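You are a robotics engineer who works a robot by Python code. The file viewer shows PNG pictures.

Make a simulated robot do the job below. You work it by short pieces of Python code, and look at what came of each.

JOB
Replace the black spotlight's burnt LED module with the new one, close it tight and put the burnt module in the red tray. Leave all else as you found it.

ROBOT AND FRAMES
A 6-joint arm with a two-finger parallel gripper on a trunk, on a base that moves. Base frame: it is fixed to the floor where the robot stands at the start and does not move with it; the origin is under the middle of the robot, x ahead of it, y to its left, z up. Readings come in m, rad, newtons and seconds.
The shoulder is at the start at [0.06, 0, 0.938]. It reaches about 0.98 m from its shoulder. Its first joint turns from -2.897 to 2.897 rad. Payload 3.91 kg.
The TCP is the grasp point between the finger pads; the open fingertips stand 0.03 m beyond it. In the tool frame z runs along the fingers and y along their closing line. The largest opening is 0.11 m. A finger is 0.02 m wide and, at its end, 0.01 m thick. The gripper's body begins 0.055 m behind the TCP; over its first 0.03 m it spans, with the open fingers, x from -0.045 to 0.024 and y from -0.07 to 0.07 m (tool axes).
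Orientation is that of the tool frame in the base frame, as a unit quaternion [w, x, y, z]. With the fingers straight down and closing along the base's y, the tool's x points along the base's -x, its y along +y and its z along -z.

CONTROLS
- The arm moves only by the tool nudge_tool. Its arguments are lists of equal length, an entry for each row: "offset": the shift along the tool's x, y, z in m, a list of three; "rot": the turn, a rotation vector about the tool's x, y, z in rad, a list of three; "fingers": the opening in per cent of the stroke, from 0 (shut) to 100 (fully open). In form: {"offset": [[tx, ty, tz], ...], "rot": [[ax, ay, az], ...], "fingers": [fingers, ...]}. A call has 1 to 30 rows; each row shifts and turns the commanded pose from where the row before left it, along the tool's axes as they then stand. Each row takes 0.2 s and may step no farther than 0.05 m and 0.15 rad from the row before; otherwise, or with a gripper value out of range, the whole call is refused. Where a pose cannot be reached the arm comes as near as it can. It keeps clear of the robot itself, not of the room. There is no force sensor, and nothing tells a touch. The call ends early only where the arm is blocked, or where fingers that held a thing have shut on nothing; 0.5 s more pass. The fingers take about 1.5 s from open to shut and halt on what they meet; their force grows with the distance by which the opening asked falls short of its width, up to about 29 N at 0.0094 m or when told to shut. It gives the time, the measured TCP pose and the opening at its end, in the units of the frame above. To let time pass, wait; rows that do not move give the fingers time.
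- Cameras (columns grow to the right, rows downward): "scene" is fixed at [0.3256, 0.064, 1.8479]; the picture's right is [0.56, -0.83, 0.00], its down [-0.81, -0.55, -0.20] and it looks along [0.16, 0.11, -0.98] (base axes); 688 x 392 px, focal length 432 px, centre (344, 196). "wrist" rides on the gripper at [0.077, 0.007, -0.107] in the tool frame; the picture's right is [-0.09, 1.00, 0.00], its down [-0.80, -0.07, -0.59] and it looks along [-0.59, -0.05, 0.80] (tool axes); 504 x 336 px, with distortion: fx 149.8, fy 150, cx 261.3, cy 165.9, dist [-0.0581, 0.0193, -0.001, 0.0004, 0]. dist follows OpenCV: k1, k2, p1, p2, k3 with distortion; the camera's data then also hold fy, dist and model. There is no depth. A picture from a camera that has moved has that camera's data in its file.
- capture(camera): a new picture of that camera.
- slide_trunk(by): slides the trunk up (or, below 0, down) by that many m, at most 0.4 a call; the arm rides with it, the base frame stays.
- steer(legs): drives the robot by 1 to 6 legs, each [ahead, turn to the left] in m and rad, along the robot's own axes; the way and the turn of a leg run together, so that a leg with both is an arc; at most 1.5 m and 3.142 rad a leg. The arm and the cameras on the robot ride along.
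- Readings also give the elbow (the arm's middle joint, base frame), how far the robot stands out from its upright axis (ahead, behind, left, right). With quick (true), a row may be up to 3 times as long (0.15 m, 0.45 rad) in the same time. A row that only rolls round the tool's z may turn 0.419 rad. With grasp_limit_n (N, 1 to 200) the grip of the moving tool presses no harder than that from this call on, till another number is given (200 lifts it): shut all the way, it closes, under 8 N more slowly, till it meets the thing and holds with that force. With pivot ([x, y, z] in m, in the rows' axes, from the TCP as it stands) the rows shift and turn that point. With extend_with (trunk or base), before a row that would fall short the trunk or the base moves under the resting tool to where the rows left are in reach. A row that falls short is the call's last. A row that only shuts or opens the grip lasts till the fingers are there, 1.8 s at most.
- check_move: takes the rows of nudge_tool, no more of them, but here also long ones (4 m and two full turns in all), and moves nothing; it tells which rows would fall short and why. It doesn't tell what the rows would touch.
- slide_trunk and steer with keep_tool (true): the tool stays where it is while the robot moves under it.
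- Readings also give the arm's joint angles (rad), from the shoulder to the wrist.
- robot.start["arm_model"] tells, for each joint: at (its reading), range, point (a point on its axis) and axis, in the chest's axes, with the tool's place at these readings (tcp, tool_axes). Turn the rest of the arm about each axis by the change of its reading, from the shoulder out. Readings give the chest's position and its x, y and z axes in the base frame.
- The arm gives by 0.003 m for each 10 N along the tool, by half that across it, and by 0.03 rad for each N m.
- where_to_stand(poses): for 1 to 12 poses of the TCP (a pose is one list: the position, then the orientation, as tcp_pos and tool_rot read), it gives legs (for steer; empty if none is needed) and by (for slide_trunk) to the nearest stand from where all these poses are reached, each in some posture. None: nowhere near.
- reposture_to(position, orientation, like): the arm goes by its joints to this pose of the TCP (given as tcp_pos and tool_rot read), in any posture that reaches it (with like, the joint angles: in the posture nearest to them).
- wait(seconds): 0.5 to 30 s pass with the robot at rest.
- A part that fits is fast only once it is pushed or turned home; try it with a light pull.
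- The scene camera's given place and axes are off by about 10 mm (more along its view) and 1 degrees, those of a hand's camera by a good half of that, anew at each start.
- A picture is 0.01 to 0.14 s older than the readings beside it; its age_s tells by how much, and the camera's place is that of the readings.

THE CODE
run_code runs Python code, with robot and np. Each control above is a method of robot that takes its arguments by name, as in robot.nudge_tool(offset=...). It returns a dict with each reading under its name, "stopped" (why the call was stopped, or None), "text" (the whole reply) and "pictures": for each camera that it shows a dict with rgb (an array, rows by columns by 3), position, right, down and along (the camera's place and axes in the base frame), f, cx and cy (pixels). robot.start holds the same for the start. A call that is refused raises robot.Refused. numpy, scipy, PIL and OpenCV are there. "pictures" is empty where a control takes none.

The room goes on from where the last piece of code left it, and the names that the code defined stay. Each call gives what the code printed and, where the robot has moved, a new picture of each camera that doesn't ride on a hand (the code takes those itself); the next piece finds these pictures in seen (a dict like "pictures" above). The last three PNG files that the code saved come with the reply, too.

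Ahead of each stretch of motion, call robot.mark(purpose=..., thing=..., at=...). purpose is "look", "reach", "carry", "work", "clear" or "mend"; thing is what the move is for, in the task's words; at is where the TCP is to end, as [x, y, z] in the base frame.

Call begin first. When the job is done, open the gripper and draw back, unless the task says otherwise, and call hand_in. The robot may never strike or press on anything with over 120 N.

Request:
begin()

```text
The code runs in /workdir/runs/start0.
time: 0.0
tcp_pos: [0.2924, -0.1973, 1.0987]
tool_rot: [0.001, 0.0, 1.0, 0.0]
opening: 0.1098
joint angles: [0.705, -0.262, 0.0, 2.016, 0.0, 1.389, -0.705]
elbow: [0.0091, 0.0455, 1.3363]
trunk travel left (down, up): [-0.363, 0.247]
robot x, y, heading: [0.0052, -0.0012, 0.005]
stands out: [0.346, 0.26, 0.263, 0.267]
chest position: [-0.0003, -0.0003, 0.936]
chest axes: [[1.0, 0.0, 0.0], [0.0, 1.0, 0.0], [0.0, 0.0, 1.0]]
at 0 s; pictures: scene
```

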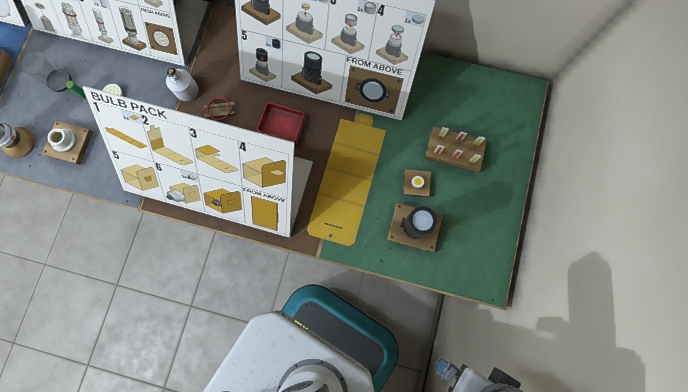

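```python
from PIL import Image
import cv2
s=robot.start
for k,v in s.items():
    if k!='pictures': print(k,':',v)
p=s['pictures']['scene']
print({k:v for k,v in p.items() if k!='rgb'})
def up(rgb,box,sc,name):
    im=Image.fromarray(rgb).crop(box); im=im.resize((int(im.width*sc),int(im.height*sc)),Image.LANCZOS); im.save(name)
up(p['rgb'],(225,0,445,130),6,'a.png')
up(p['rgb'],(370,110,510,270),7,'b.png')
w=robot.capture('wrist')
pw=w['pictures']['wrist']
print({k:v for k,v in pw.items() if k!='rgb'})
up(pw['rgb'],(0,0,504,336),2.5,'c.png')
```

```text
stopped : None
text : time: 0.0
tcp_pos: [0.2924, -0.1973, 1.0987]
tool_rot: [0.001, 0.0, 1.0, 0.0]
opening: 0.1098
joint angles: [0.705, -0.262, 0.0, 2.016, 0.0, 1.389, -0.705]
elbow: [0.0091, 0.0455, 1.3363]
trunk travel left (down, up): [-0.363, 0.247]
robot x, y, heading: [0.0052, -0.0012, 0.005]
stands out: [0.346, 0.26, 0.263, 0.267]
chest position: [-0.0003, -0.0003, 0.936]
chest axes: [[1.0, 0.0, 0.0], [0.0, 1.0, 0.0], [0.0, 0.0, 1.0]]
time : 0.0
tcp_pos : [0.2924, -0.1973, 1.0987]
tool_rot : [0.001, 0.0, 1.0, 0.0]
opening : 0.1098
joint angles : [0.705, -0.262, 0.0, 2.016, 0.0, 1.389, -0.705]
elbow : [0.0091, 0.0455, 1.3363]
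trunk travel left (down, up) : [-0.363, 0.247]
robot x, y, heading : [0.0052, -0.0012, 0.005]
stands out : [0.346, 0.26, 0.263, 0.267]
chest position : [-0.0003, -0.0003, 0.936]
chest axes : [[1.0, 0.0, 0.0], [0.0, 1.0, 0.0], [0.0, 0.0, 1.0]]
arm_model : {'at': [0.70441, -0.2625, 0.0, 2.01498, 0.0, 1.38893, -0.70459], 'range': [[-2.86234, 2.86234], [-1.46608, 2.05949], [0.0, 0.0], [0.03491, 2.56563], [-2.86234, 2.86234], [-2.00713, 2.00713], [-3.00197, 3.00197]], 'point': [[0.06, 0.0, -0.1598], [0.06, 0.0, 0.0002], [0.0363, 0.0202, 0.116], [0.0088, 0.0436, 0.3963], [0.1027, -0.0363, 0.412], [0.2912, -0.1966, 0.3666], [0.2912, -0.1966, 0.2966]], 'axis': [[0.0, 0.0, -1.0], [0.6477, 0.7619, 0.0], [0.0, 0.0, 0.0], [0.6477, 0.7619, 0.0], [0.7494, -0.637, -0.1808], [0.6476, 0.7619, 0.0], [0.0, 0.0, -1.0]], 'slides': [False, False, False, False, False, False, False], 'tcp': [0.2912, -0.1966, 0.1616], 'tool_axes': [[-1.0, -0.0001, 0.0], [-0.0001, 1.0, 0.0], [0.0, 0.0, -1.0]]}
{'position': array([0.3256, 0.064 , 1.8479]), 'right': array([ 0.5576, -0.8301,  0.    ]), 'down': array([-0.8139, -0.5467, -0.1965]), 'along': array([ 0.1631,  0.1096, -0.9805]), 'f': 432.2, 'cx': 344.0, 'cy': 196.0, 'age_s': 0.084}
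Traceback (most recent call last):
  File "code1", line 13, in <module>
    w=robot.capture('wrist')
TypeError: Robot.__getattr__.<locals>.call() takes 0 positional arguments but 1 was given
at 0 s; pictures: a.png, b.png
```

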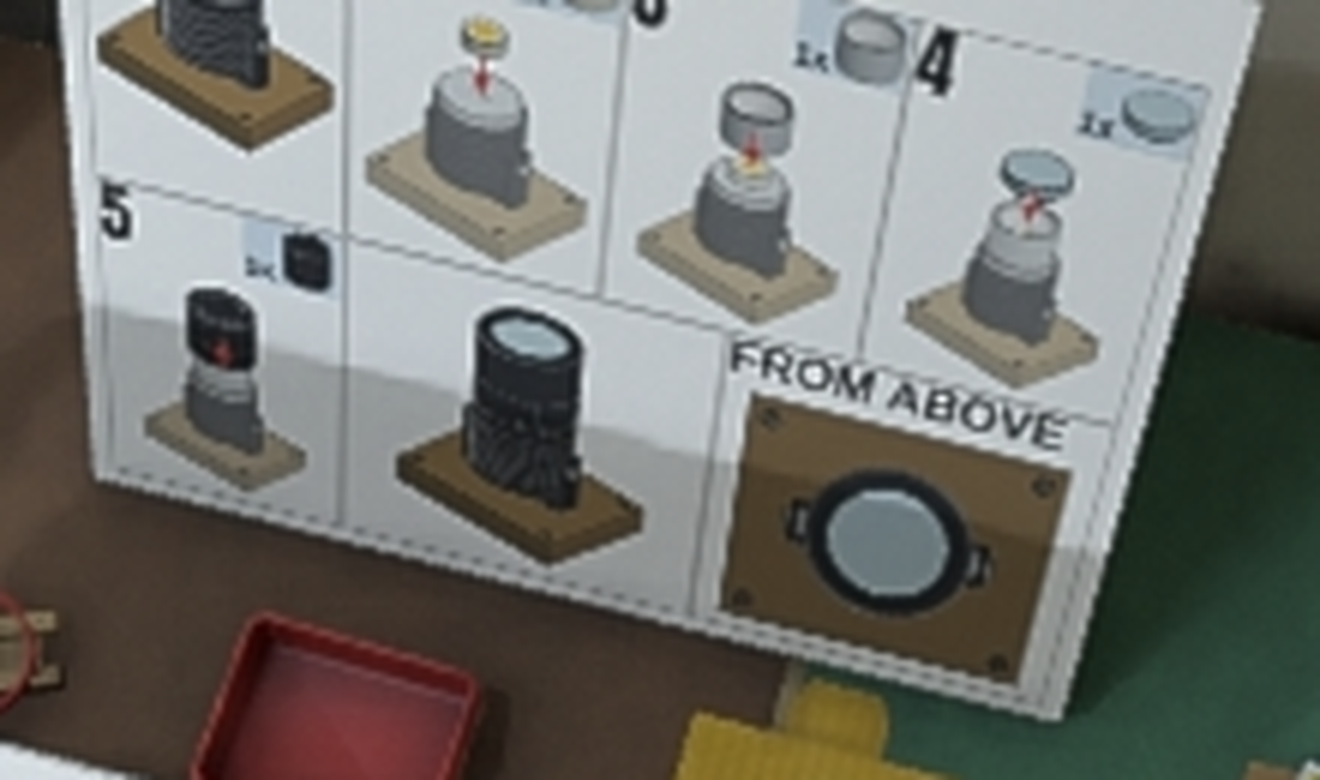

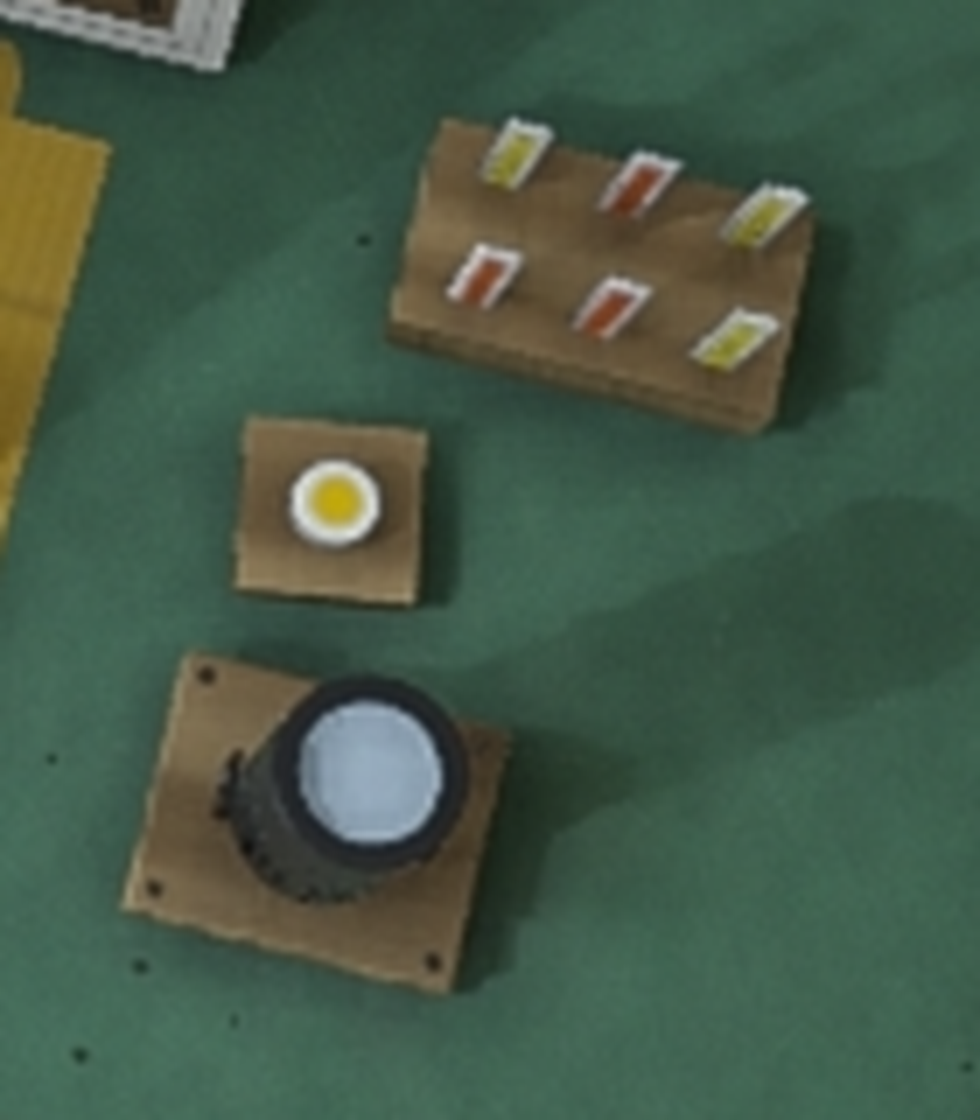

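```python
w=robot.capture(camera='wrist')
pw=w['pictures']['wrist']
print({k:v for k,v in pw.items() if k!='rgb'})
up(pw['rgb'],(0,0,504,336),3,'c.png')
up(p['rgb'],(0,0,688,392),2.3,'a.png')
```

```text
{'position': array([ 0.2138, -0.1897,  1.2067]), 'right': array([8.91e-02, 9.96e-01, 9.00e-04]), 'down': array([ 0.8015, -0.0722,  0.5937]), 'along': array([ 0.5914, -0.0522, -0.8047]), 'f': 149.8, 'cx': 261.3, 'cy': 165.9, 'fy': 150.0, 'dist': array([-0.0581,  0.0193, -0.001 ,  0.0004,  0.    ]), 'model': 'radial', 'age_s': 0.076}
at 0 s; pictures: c.png, a.png
```

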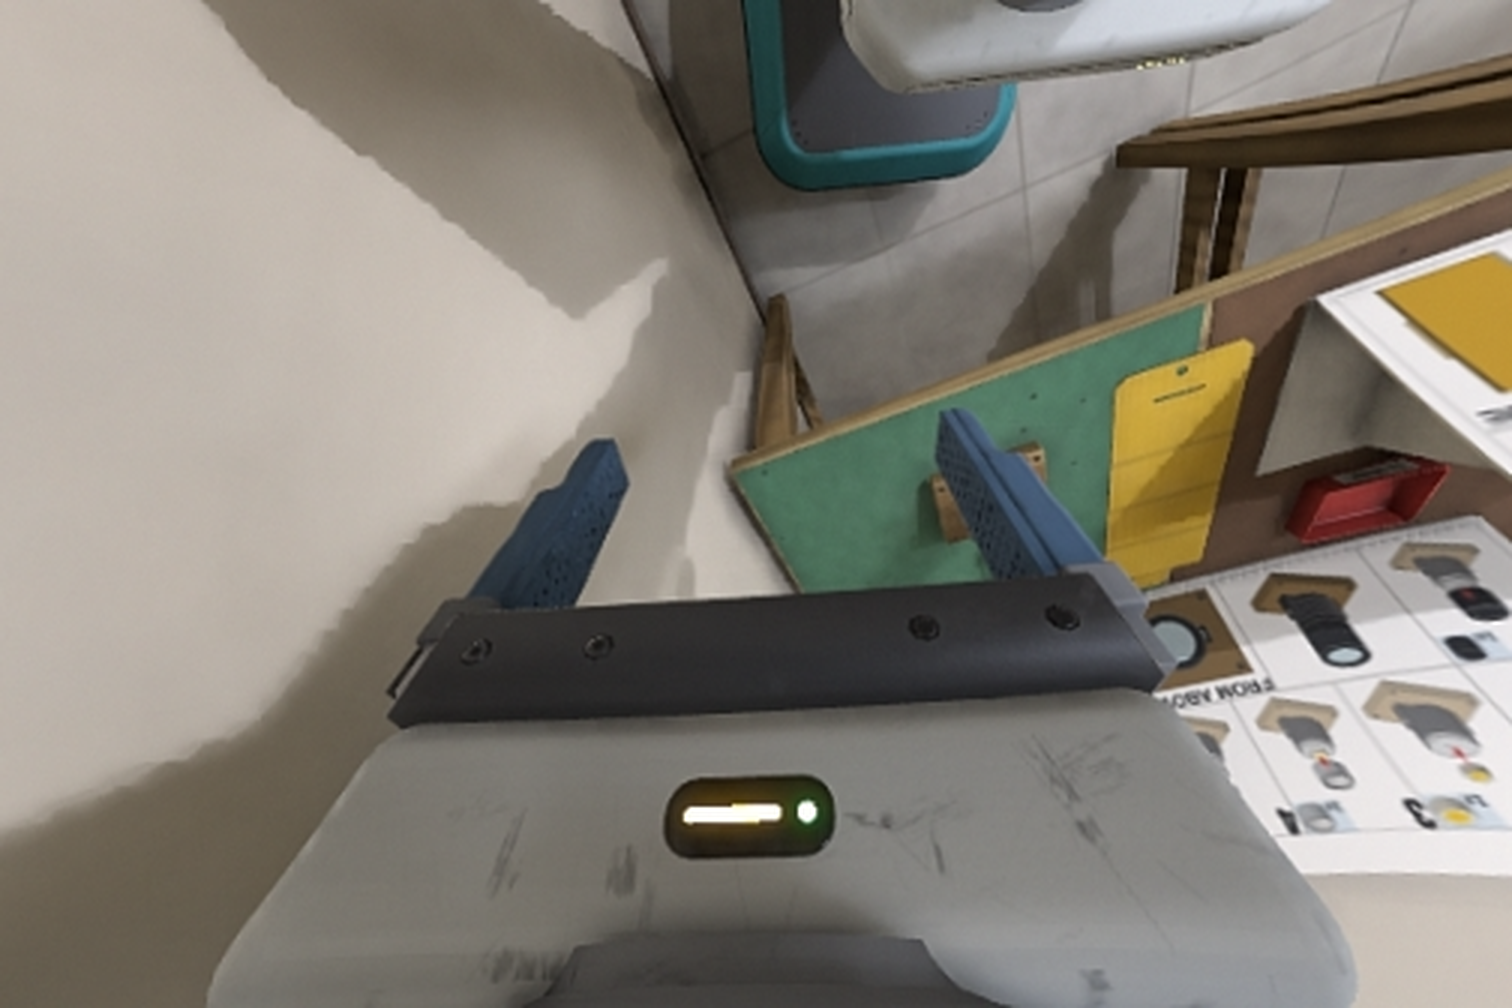

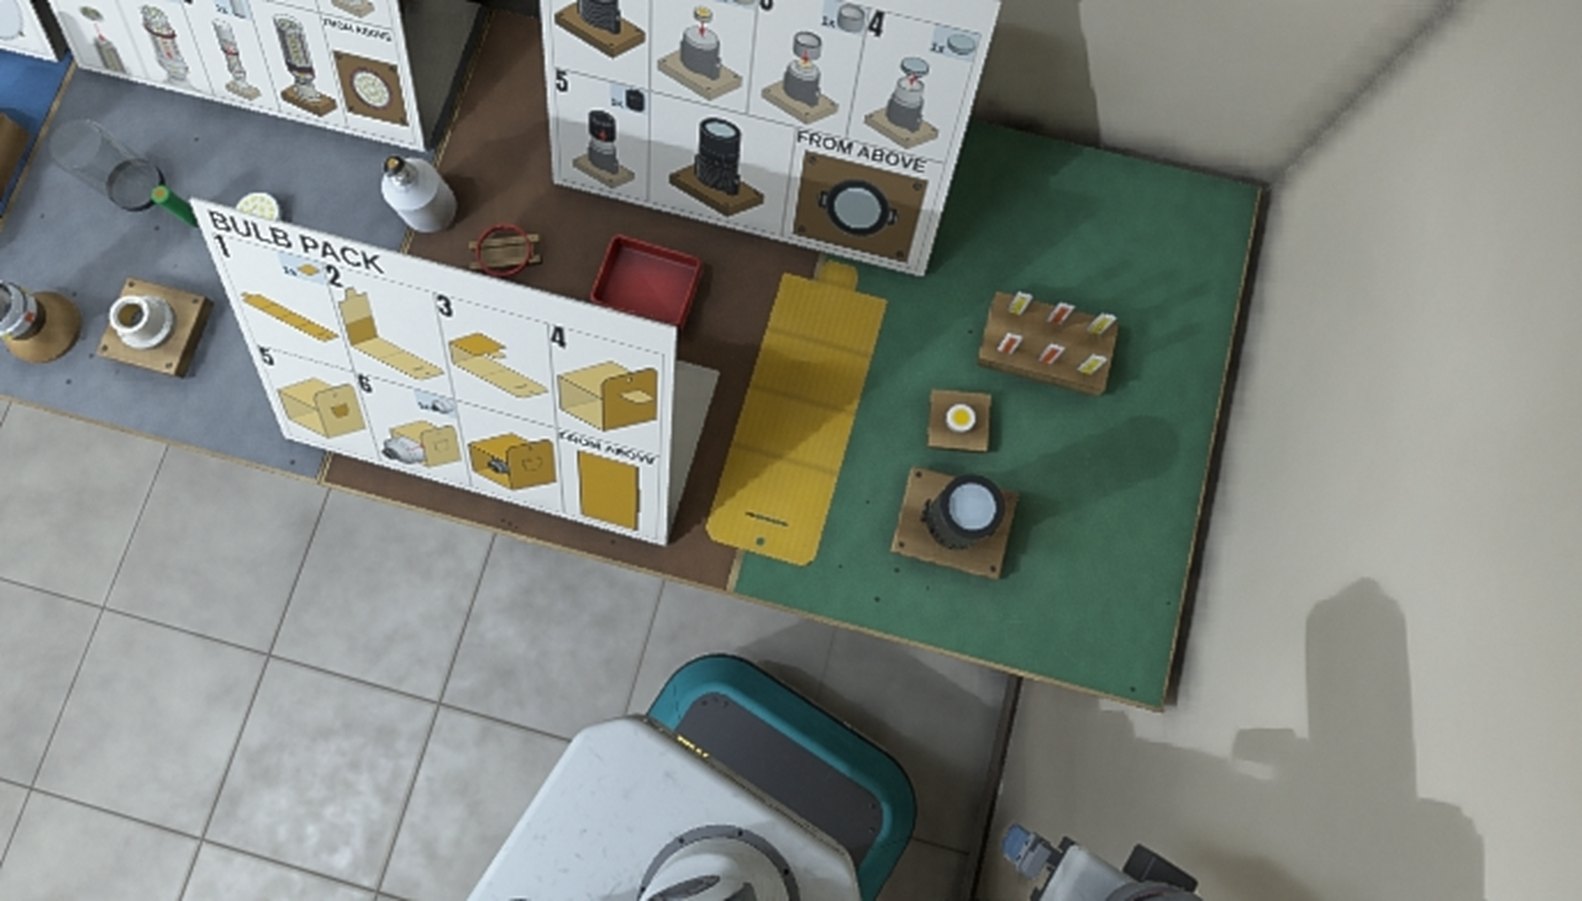

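```python
from scipy.spatial.transform import Rotation as Rot
def ray(p,u,v):
    if 'dist' in p and p['dist'] is not None:
        K=np.array([[p['f'],0,p['cx']],[0,p['fy'],p['cy']],[0,0,1.]])
        x,y=cv2.undistortPointsIter(np.array([[[u,v]]],float),K,np.array(p['dist'],float),None,None,(3,100,1e-9))[0,0]
    else:
        x=(u-p['cx'])/p['f']; y=(v-p['cy'])/p['f']
    d=x*np.array(p['right'])+y*np.array(p['down'])+np.array(p['along'])
    return np.array(p['position'],float),d/np.linalg.norm(d)
def onz(p,u,v,z):
    o,d=ray(p,u,v); return o+d*(z-o[2])/d[2]
def proj(p,P):
    P=np.atleast_2d(P)-np.array(p['position'])
    c=np.stack([P@np.array(p['right']),P@np.array(p['down']),P@np.array(p['along'])],1)
    x=c[:,0]/c[:,2]; y=c[:,1]/c[:,2]
    if 'dist' in p and p['dist'] is not None:
        k1,k2,p1,p2,k3=p['dist']; r2=x*x+y*y; k=1+k1*r2+k2*r2**2+k3*r2**3
        x,y=x*k+2*p1*x*y+p2*(r2+2*x*x), y*k+p1*(r2+2*y*y)+2*p2*x*y
    return np.stack([x*p['f']+p['cx'],y*p.get('fy',p['f'])+p['cy']],1)
def tri(*obs):
    A=np.zeros((3,3));b=np.zeros(3);R=[ray(*o) for o in obs]
    for o,d in R:
        M=np.eye(3)-np.outer(d,d);A+=M;b+=M@o
    X=np.linalg.solve(A,b)
    return X,[float(np.linalg.norm(np.cross(X-o,d))) for o,d in R]
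np.set_printoptions(precision=4,suppress=True)
S0=p;W0=pw
for n,a,b in [('corner',(1163,708),(732,466)),('hole',(761,541),(1182,371)),('screw',(2.3*(370+153/7),2.3*(110+888/7)),(1037,458)),('screwR',(2.3*(370+433/7),2.3*(110+962/7)),(941,490)),('dot',(1132,689),(765,471)),('dot2',(877,599),(1034,397)),('card r',(814,562),(1120,380))]:
    print(n,tri((S0,a[0]/2.3-.5,a[1]/2.3-.5),(W0,b[0]/3-.5,b[1]/3-.5)))
im=Image.fromarray(pw['rgb']).crop((370,160,504,300)).rotate(180).resize((134*8,140*8),Image.LANCZOS); im.save('a.png')
```

```text
corner (array([ 0.4928, -0.2859,  0.7601]), [0.009459200261549762, 0.009459200261549694])
hole (array([0.3938, 0.1566, 0.8186]), [0.007333427974014829, 0.007333427974014665])
screw (array([0.4707, 0.0358, 0.8281]), [0.007823979144712482, 0.007823979144712582])
screwR (array([ 0.5043, -0.0555,  0.8233]), [0.007406066262724175, 0.007406066262724054])
dot (array([ 0.4878, -0.2436,  0.7839]), [0.007843502688559045, 0.00784350268855896])
dot2 (array([0.4112, 0.0255, 0.8141]), [0.008006536475499286, 0.008006536475499301])
card r (array([0.403 , 0.1011, 0.8162]), [0.01151401992548969, 0.011514019925489727])
at 0 s; pictures: a.png
```

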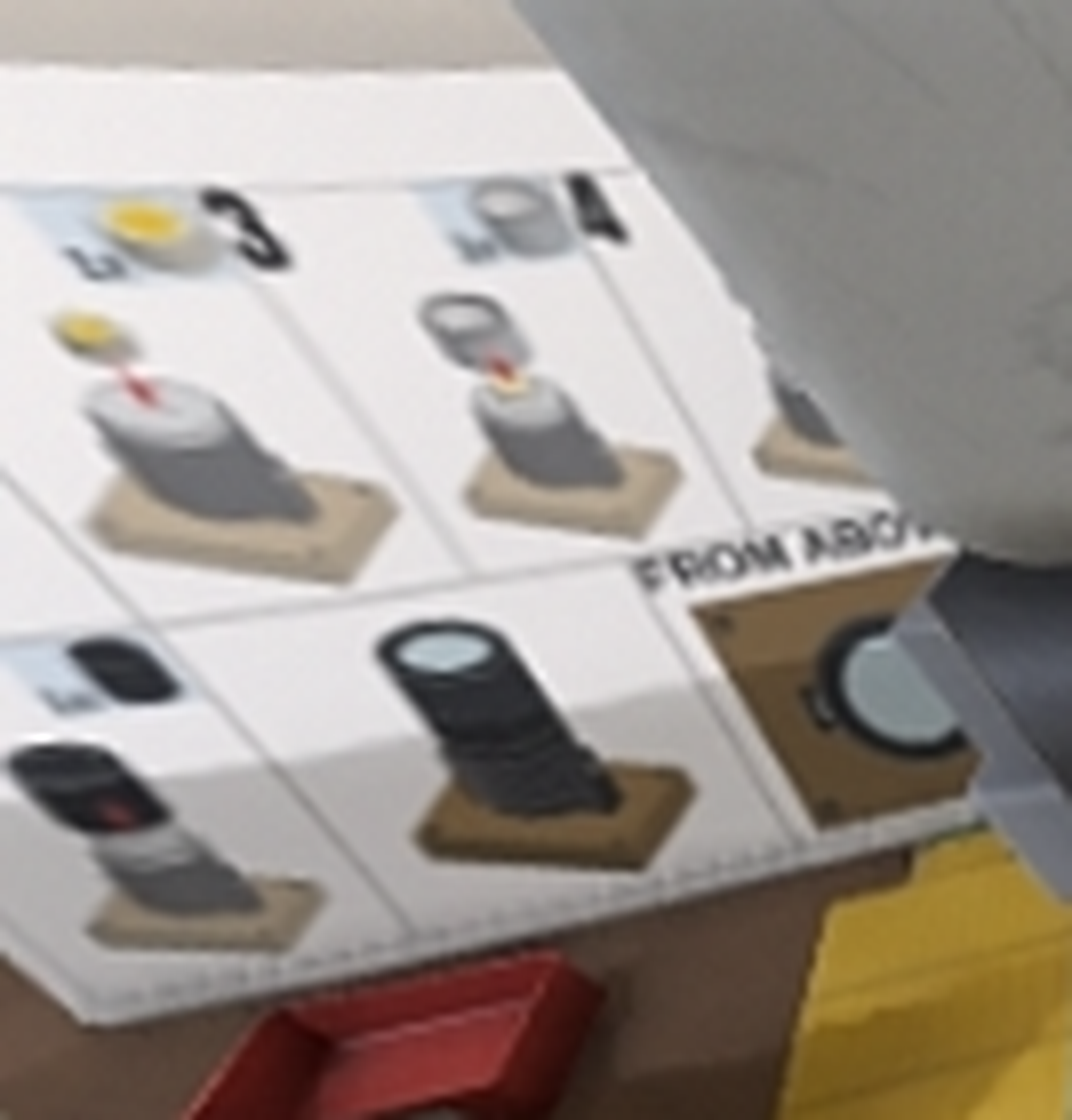

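```python
zt=0.81
for n,a,z in [('spot top',(423,220.1),zt+.11),('spot base',(415.5,227.5),zt+.015),('led',(418,181.8),zt+.025),('tray',(282,122),zt+.02),('corner near',(505.6,308),zt),('corner far',(550,81),zt),('front mid',(318,256),zt),('board L',(241,80),zt),('board R',(402,120),zt),('pack L',(124,190),zt),('pack R',(290,237),zt),('pack foot',(312,161),zt),('rack1',(425.5,156),zt+.02),('rack2',(481,169),zt+.02),('rack3',(487,140),zt+.02),('rack4',(433,127),zt+.02),('card1',(354,245),zt),('card2',(385,130),zt)]:
    print(n,onz(S0,a[0]-.5,a[1]-.5,z))
for z in (1.0,1.05,1.1): print(z,onz(S0,294,141,z),onz(S0,83,87,z))
```

```text
spot top [ 0.5315 -0.0025  0.92  ]
spot base [ 0.5275 -0.0039  0.825 ]
led [0.6227 0.0505 0.835 ]
tray [0.5651 0.4123 0.83  ]
corner near [ 0.4876 -0.2791  0.81  ]
corner far [ 1.0478 -0.0915  0.81  ]
front mid [0.343  0.1518 0.81  ]
board L [0.6042 0.574  0.81  ]
board R [0.7441 0.1693 0.81  ]
pack L [0.2097 0.6387 0.81  ]
pack R [0.3428 0.2334 0.81  ]
pack foot [0.528  0.2975 0.81  ]
rack1 [0.6894 0.0696 0.83  ]
rack2 [ 0.7367 -0.0599  0.83  ]
rack3 [ 0.8089 -0.0347  0.83  ]
rack4 [0.7634 0.0935 0.83  ]
card1 [0.4126 0.0951 0.81  ]
card2 [0.6976 0.1906 0.81  ]
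1.0 [0.505  0.3082 1.    ] [0.3544 0.746  1.    ]
1.05 [0.4944 0.2938 1.05  ] [0.3527 0.7058 1.05  ]
1.1 [0.4838 0.2794 1.1   ] [0.351  0.6655 1.1   ]
at 0 s; pictures: none, as the robot has not moved
```

```python
from scipy.interpolate import PchipInterpolator
R0=np.diag([-1.,1,-1])
def Ry(yaw): return Rot.from_euler('z',yaw).as_matrix()@R0
def q2R(q): return Rot.from_quat([q[1],q[2],q[3],q[0]]).as_matrix()
C={'p':np.array([0.2912,-0.1966,1.0993]),'yaw':0.0,'f':100.0}
LOG=[];PIC={}
def mkrows(P,Y,F):
    off=[];rot=[];pp=C['p'];yy=C['yaw']
    for a,b in zip(P,Y):
        off.append((Ry(yy).T@(np.array(a)-pp)).tolist()); rot.append([0,0,float(-(b-yy))]); pp=np.array(a);yy=b
    return dict(offset=off,rot=rot,fingers=[float(np.clip(f,0,100)) for f in F])
def plan(wps,v=0.035,w=0.14,nmin=2):
    # wps: (pos,yaw,fingers); smooth path with eased ends
    X=np.array([np.r_[C['p'],C['yaw'],C['f']]]+[np.r_[a,b,c] for a,b,c in wps])
    d=np.maximum(np.maximum(np.linalg.norm(np.diff(X[:,:3],axis=0),axis=1)/v,np.abs(np.diff(X[:,3]))/w),1e-3)
    t=np.r_[0,np.cumsum(d)]; f=PchipInterpolator(t,X); n=max(nmin,int(np.ceil(t[-1]))+1)
    pure=np.abs(X[:,:3]-X[0,:3]).max()<1e-9
    while True:
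        sp=np.ones(n)
        if n>=3: sp[0]=sp[-1]=.5
        Q=f(np.cumsum(sp)/sp.sum()*t[-1]); D=np.diff(np.vstack([X[0],Q]),axis=0)
        if np.linalg.norm(D[:,:3],axis=1).max()<0.049 and np.abs(D[:,3]).max()<(0.41 if pure else 0.149): break
        n+=1
    return Q
def rep(r):
    Rm=q2R(r['tool_rot']); e=Rot.from_matrix(Rm@Ry(C['yaw']).T).as_rotvec()
    print('t',r['time'],'cmd',C['p'],'yaw %.3f'%C['yaw'],'| dpos mm',np.round((np.array(r['tcp_pos'])-C['p'])*1000,1),'drot',np.round(e,3),'open',r['opening'],'q',r['joint angles'],'chest z',r['chest position'][2],'STOP' if r['stopped'] else '',r['stopped'] or '')
def run(Q,**kw):
    for i in range(0,len(Q),30):
        q=Q[i:i+30]
        r=robot.nudge_tool(**mkrows(q[:,:3],q[:,3],q[:,4]),**kw)
        C.update(p=q[-1,:3].copy(),yaw=float(q[-1,3]),f=float(q[-1,4])); C['r']=r
        LOG.append((C['p'].copy(),C['yaw'],C['f'],{k:v for k,v in r.items() if k!='pictures'})); rep(r)
        if r['stopped']: print(r['text']); break
    return r
def go(wps,v=0.035,w=0.14,nmin=2,**kw): return run(plan(wps,v,w,nmin),**kw)
def chk(wps):
    a=[x[0] for x in wps];b=[x[1] for x in wps];c=[x[2] for x in wps]
    print(robot.check_move(**mkrows(a,b,c))['text'])
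def shot(name,box=(0,0,504,336),sc=3,fn='w.png'):
    r=robot.capture(camera='wrist'); q=r['pictures']['wrist']; q['cmd']=(C['p'].copy(),C['yaw']); q['read']={k:v for k,v in r.items() if k!='pictures'}
    PIC[name]=q; up(q['rgb'],box,sc,fn); return q
W0['cmd']=(C['p'].copy(),0.0); W0['read']={k:v for k,v in w.items() if k!='pictures'}; PIC['w0']=W0
print(W0['read'])
chk([([0.50,-0.03,1.04],-1.6,100),([0.53,-0.003,0.99],-2.7,100),([0.53,-0.003,0.91],-2.7,100),([0.53,-0.003,0.91],0,100),([0.53,-0.003,0.91],2.8,100)])
robot.mark(purpose='reach',thing="black spotlight's cap",at=[0.53,-0.003,0.92])
r=go([([0.50,-0.03,1.04],-1.6,100)])
print(r['pictures'].keys())
q=shot('w1'); print({k:v for k,v in q.items() if k not in('rgb','read')})
```

```text
{'stopped': None, 'text': 'taken', 'taken': ''}
every row is in reach
t 3.1 cmd [ 0.5  -0.03  1.04] yaw -1.600 | dpos mm [ 0.3 -1.1  0. ] drot [-0.007  0.002 -0.002] open 0.1098 q [0.065, 0.105, 0.0, 1.803, -0.005, 1.234, 1.539] chest z 0.9361  
dict_keys([])
{'position': array([0.5094, 0.0474, 1.1456]), 'right': array([ 0.9927, -0.1203,  0.0003]), 'down': array([-0.0965, -0.7953,  0.5985]), 'along': array([-0.0717, -0.5942, -0.8011]), 'f': 149.8, 'cx': 261.3, 'cy': 165.9, 'fy': 150.0, 'dist': array([-0.0581,  0.0193, -0.001 ,  0.0004,  0.    ]), 'model': 'radial', 'age_s': 0.082, 'cmd': (array([ 0.5 , -0.03,  1.04]), -1.6)}
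at 3 s; pictures: scene, w.png
```

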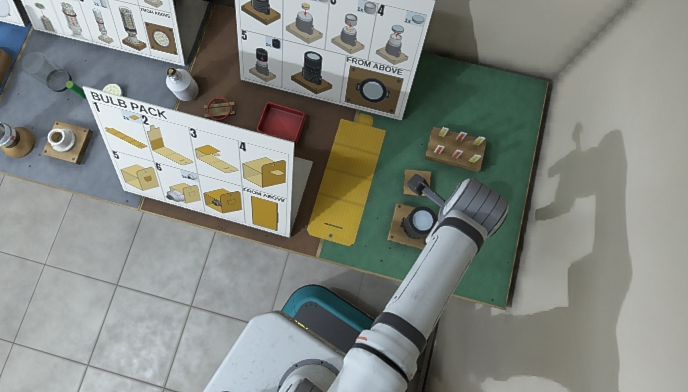

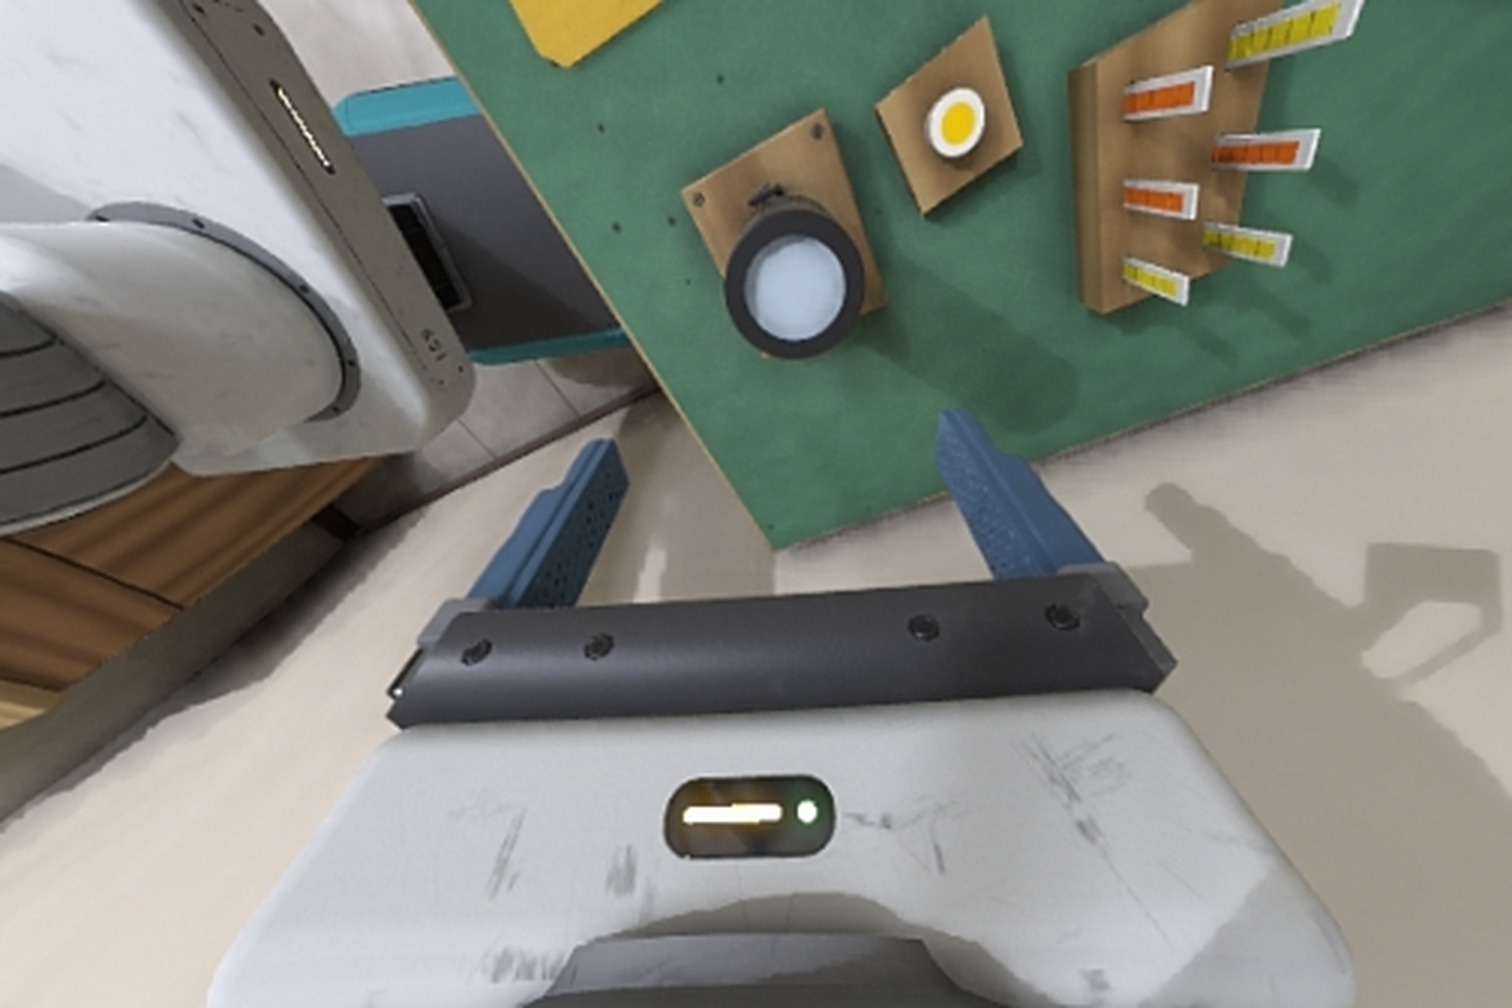

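```python
W1=PIC['w1']
def px(a,s=3): return (a[0]/s-.5,a[1]/s-.5)
print('screw NL',tri((W0,*px((1037,458))),(W1,*px((698,199)))))
print('dot2',tri((W0,*px((1034,397))),(W1,*px((616,227)))))
print('dot',tri((W0,*px((765,471))),(W1,*px((770,527)))))
print('top',tri((S0,422.5,219.6),(W1,*px((795,288)))))
print('led',tri((S0,417.5,181.3),(W1,*px((958,122)))))
print('screwNL',tri((S0,370+153/7-.5,110+888/7-.5),(W1,*px((698,199)))))
for z in (.88,.9,.92,.94):
    a=onz(W1,*px((725,288)),z);b=onz(W1,*px((864,284)),z);c=onz(S0,370+276/7,220,z);d=onz(S0,370+467/7,220,z)
    print(z,(a+b)/2,np.linalg.norm(a-b),np.linalg.norm(c-d))
up(W1['rgb'],(210,0,360,130),8,'a.png')
```

```text
screw NL (array([0.4585, 0.0384, 0.8343]), [0.002488692316043767, 0.002488692316043779])
dot2 (array([0.4007, 0.0297, 0.8182]), [0.0029405551356373465, 0.0029405551356373088])
dot (array([ 0.4621, -0.2315,  0.8146]), [0.0020125409842642336, 0.00201254098426423])
top (array([0.5124, 0.0089, 0.988 ]), [0.007488685125767319, 0.007488685125767303])
led (array([0.5947, 0.0539, 0.8989]), [0.009228905009383613, 0.009228905009383528])
screwNL (array([0.4671, 0.0374, 0.8952]), [0.004311929168635185, 0.004311929168635183])
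0.88 [ 0.5081 -0.0051  0.88  ] 0.07646291205683459 0.06163445038589978
0.9 [ 0.5082 -0.0012  0.9   ] 0.0707051626549645 0.0603608797611266
0.92 [0.5083 0.0028 0.92  ] 0.06494741325309442 0.05908730913635335
0.94 [0.5084 0.0067 0.94  ] 0.059189663851224386 0.05781373851158011
at 3 s; pictures: a.png
```

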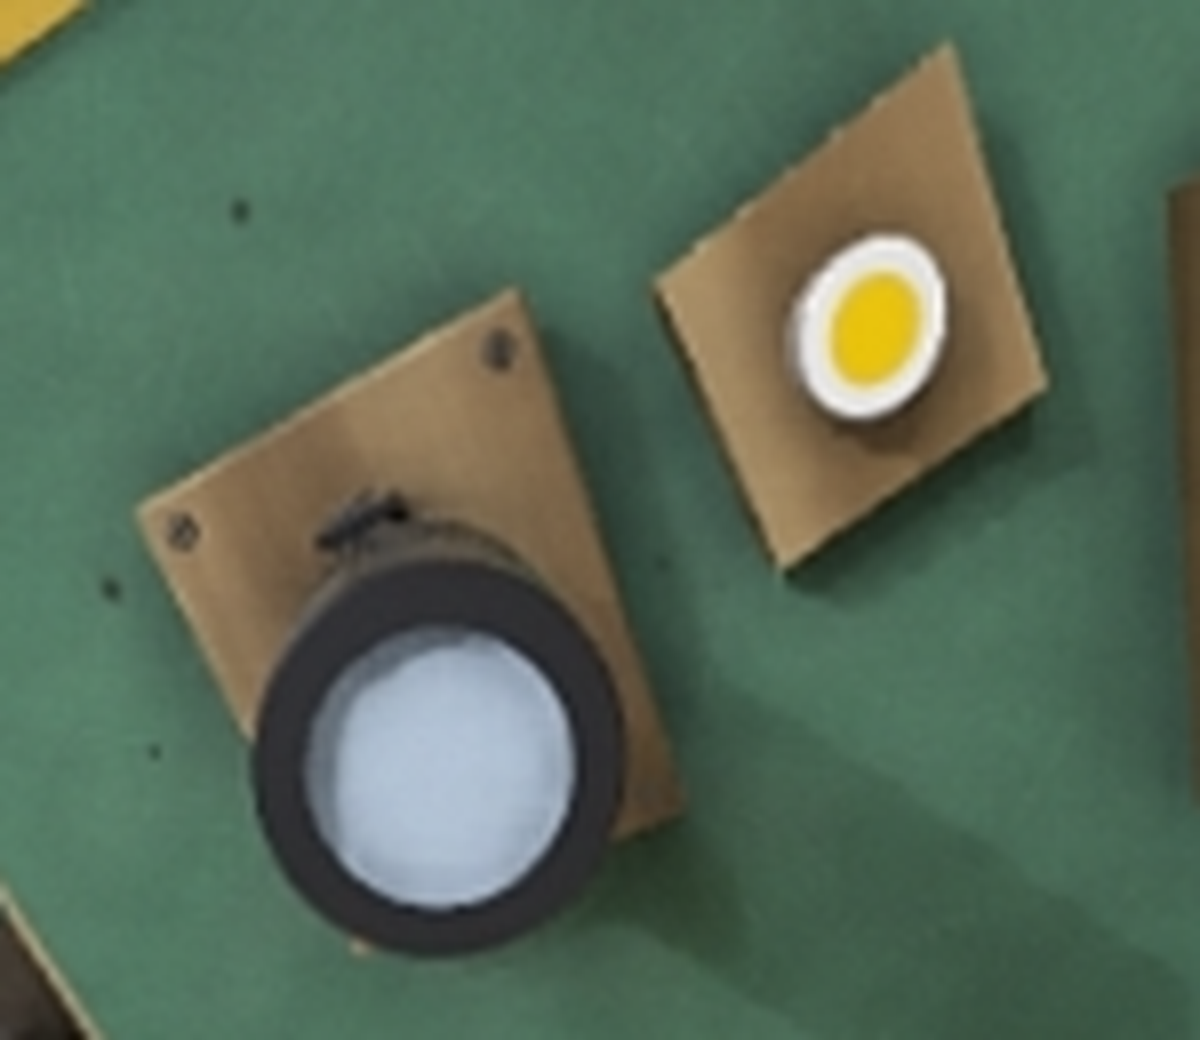

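```python
r=go([([0.512,0.004,0.995],-2.7,100)])
W2=shot('w2'); print({k:v for k,v in W2.items() if k not in('rgb','read')})
```

```text
t 5.4 cmd [0.512 0.004 0.995] yaw -2.700 | dpos mm [-0.4  0.1  1.2] drot [-0.002 -0.     0.002] open 0.1098 q [-0.009, 0.162, 0.0, 1.855, -0.002, 1.122, 2.71] chest z 0.9361  
{'position': array([0.586 , 0.0303, 1.1031]), 'right': array([ 0.3463, -0.9382,  0.0019]), 'down': array([-0.7547, -0.2774,  0.5946]), 'along': array([-0.5573, -0.2073, -0.804 ]), 'f': 149.8, 'cx': 261.3, 'cy': 165.9, 'fy': 150.0, 'dist': array([-0.0581,  0.0193, -0.001 ,  0.0004,  0.    ]), 'model': 'radial', 'age_s': 0.1, 'cmd': (array([0.512, 0.004, 0.995]), -2.7)}
at 5 s; pictures: scene, w.png
```

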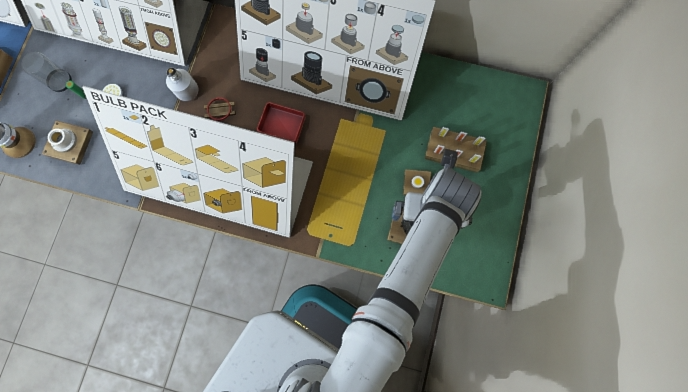

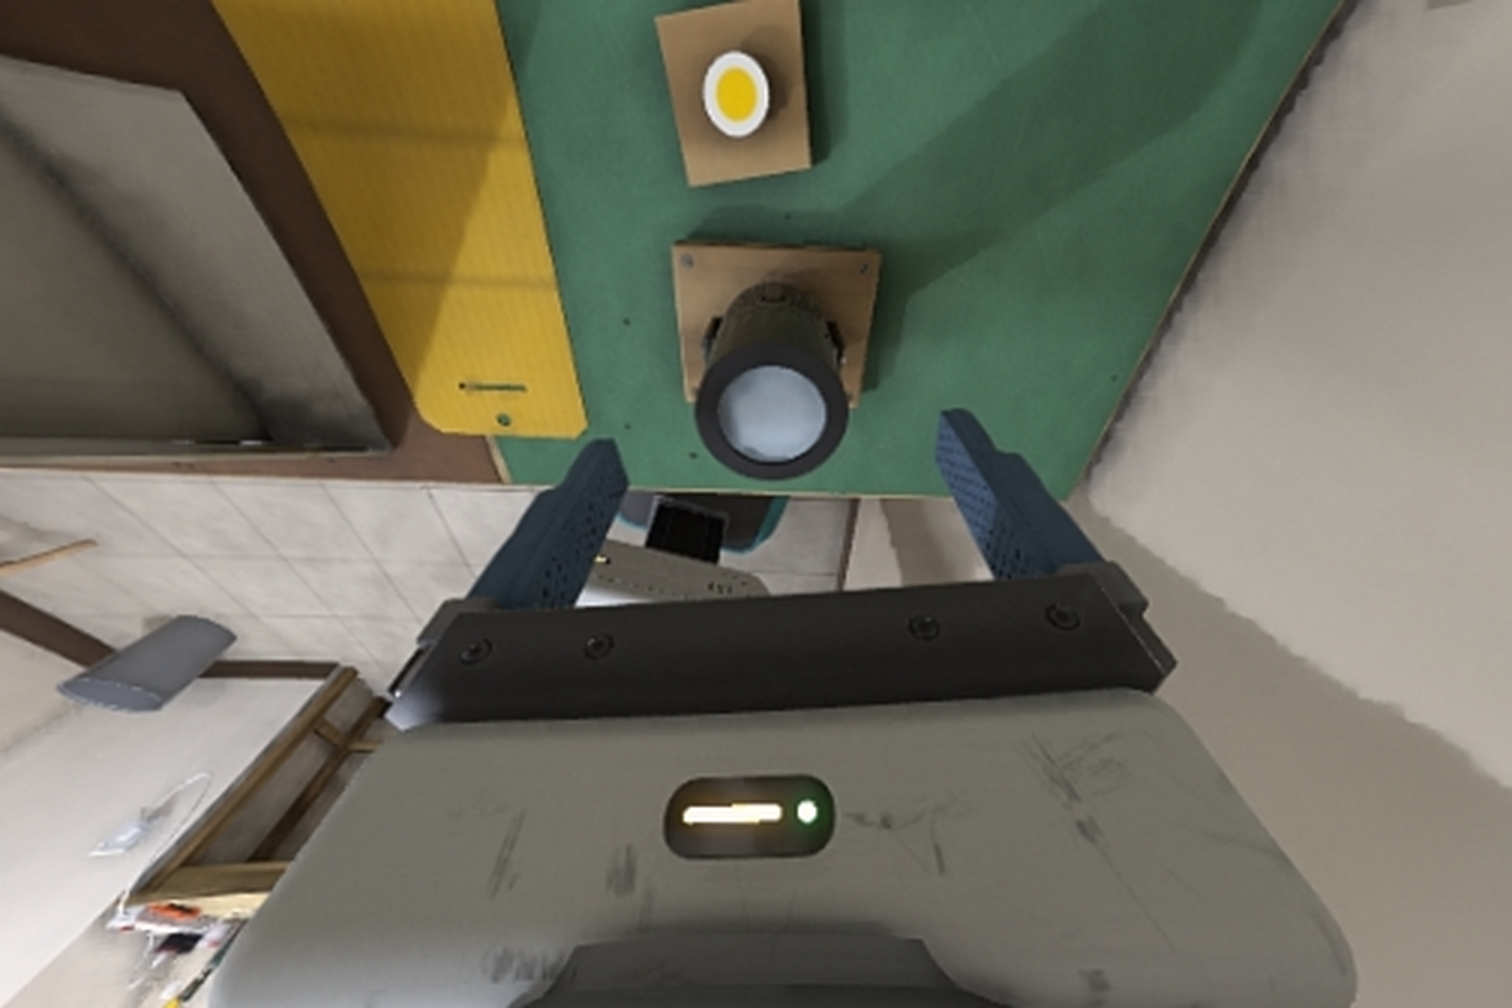

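```python
from scipy import ndimage as ndi
from scipy.optimize import least_squares
def gray(p): return p['rgb'].astype(float)@np.array([.3,.55,.15])
def blob(p,u,v,r=3):
    g=gray(p); iu,iv=int(round(u)),int(round(v))
    yy,xx=np.mgrid[iv-r:iv+r+1,iu-r:iu+r+1]; G=g[yy,xx]
    f=lambda a:(a[0]-a[1]*np.exp(-((xx-a[2])**2+(yy-a[3])**2)/(2*a[4]**2))-G).ravel()
    a=least_squares(f,[np.median(G),np.median(G)-G.min(),u,v,1.],loss='soft_l1',f_scale=4).x
    return (a[2],a[3]) if np.hypot(a[2]-u,a[3]-v)<1.2 else (u,v)
def b7(a): return (370+a[0]/7-.5,110+a[1]/7-.5)
def b23(a): return px(a,2.3)
def a8(a): return (210+a[0]/8-.5,a[1]/8-.5)
PIC['s0']=S0
F={'A':{'w1':px((720,79)),'w2':px((627,322)),'s0':b7((52,759)),'w0':px((1075,463))},
'B':{'w1':px((601,128)),'w2':px((628,426)),'s0':b23((841,566)),'w0':px((1071,398))},
'C':{'w1':px((616,227)),'w2':px((693,456)),'s0':b7((80,1054)),'w0':px((1034,397))},
'D':{'w1':px((671,221)),'s0':b7((140,966)),'w0':px((1024,430))},
'E':{'w1':px((877,211)),'w2':px((788,217))},
'F':{'w1':px((770,527)),'w0':px((765,471)),'s0':b23((1132,689))},
'G':{'w2':px((1114,378)),'s0':b23((1168,603))},
'hole':{'w0':px((1182,371)),'w2':px((503,419)),'s0':b23((761,541))},
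'sNL':{'w0':px((1037,458)),'w1':px((698,199)),'s0':b7((153,888))},
'sFL':{'w1':px((817,131)),'w2':px((686,262)),'s0':b7((206,675))},
'sFR':{'w2':px((863,268)),'s0':b7((480,748))},
'sNR':{'w0':px((941,490)),'s0':b7((433,962))}}
for k in F:
    for n in F[k]:
        o=F[k][n]; F[k][n]=blob(PIC[n],*o,r=2 if k in 'FG' else 3); print(k,n,np.round(o,1),np.round(F[k][n],2))
up(W2['rgb'],(205,0,315,170),7,'a.png')
up(W2['rgb'],(160,120,370,210),7,'b.png')
up(W1['rgb'],(160,120,370,210),7,'c.png')
```

```text
A w1 [239.5  25.8] [239.59  25.93]
A w2 [208.5 106.8] [208.37 106.77]
A s0 [376.9 217.9] [376.84 217.89]
A w0 [357.8 153.8] [357.48 153.84]
B w1 [199.8  42.2] [199.94  42.33]
B w2 [208.8 141.5] [208.66 141.69]
B s0 [365.2 245.6] [365.15 245.59]
B w0 [356.5 132.2] [356.5  132.17]
C w1 [204.8  75.2] [205.02  75.39]
C w2 [230.5 151.5] [230.67 151.35]
C s0 [380.9 260.1] [381.06 260.31]
C w0 [344.2 131.8] [344.02 131.67]
D w1 [223.2  73.2] [223.5   73.16]
D s0 [389.5 247.5] [389.58 247.57]
D w0 [340.8 142.8] [340.83 142.83]
E w1 [291.8  69.8] [291.83  69.83]
E w2 [262.2  71.8] [262.17  71.83]
F w1 [256.2 175.2] [256.3  175.16]
F w0 [254.5 156.5] [254.36 156.95]
F s0 [491.7 299.1] [492.2  299.48]
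G w2 [370.8 125.5] [370.95 125.52]
G s0 [507.3 261.7] [507.69 261.94]
hole w0 [393.5 123.2] [393.3  123.31]
hole w2 [167.2 139.2] [167.62 139.68]
hole s0 [330.4 234.7] [330.17 235.12]
sNL w0 [345.2 152.2] [345.06 152.45]
sNL w1 [232.2  65.8] [232.44  65.99]
sNL s0 [391.4 236.4] [391.66 236.49]
sFL w1 [271.8  43.2] [272.25  43.54]
sFL w2 [228.2  86.8] [229.15  86.43]
sFL s0 [398.9 205.9] [399.12 205.98]
sFR w2 [287.2  88.8] [287.94  88.55]
sFR s0 [438.1 216.4] [438.45 216.11]
sNR w0 [313.2 162.8] [313.48 162.61]
sNR s0 [431.4 246.9] [431.38 246.86]
at 5 s; pictures: a.png, b.png, c.png
```

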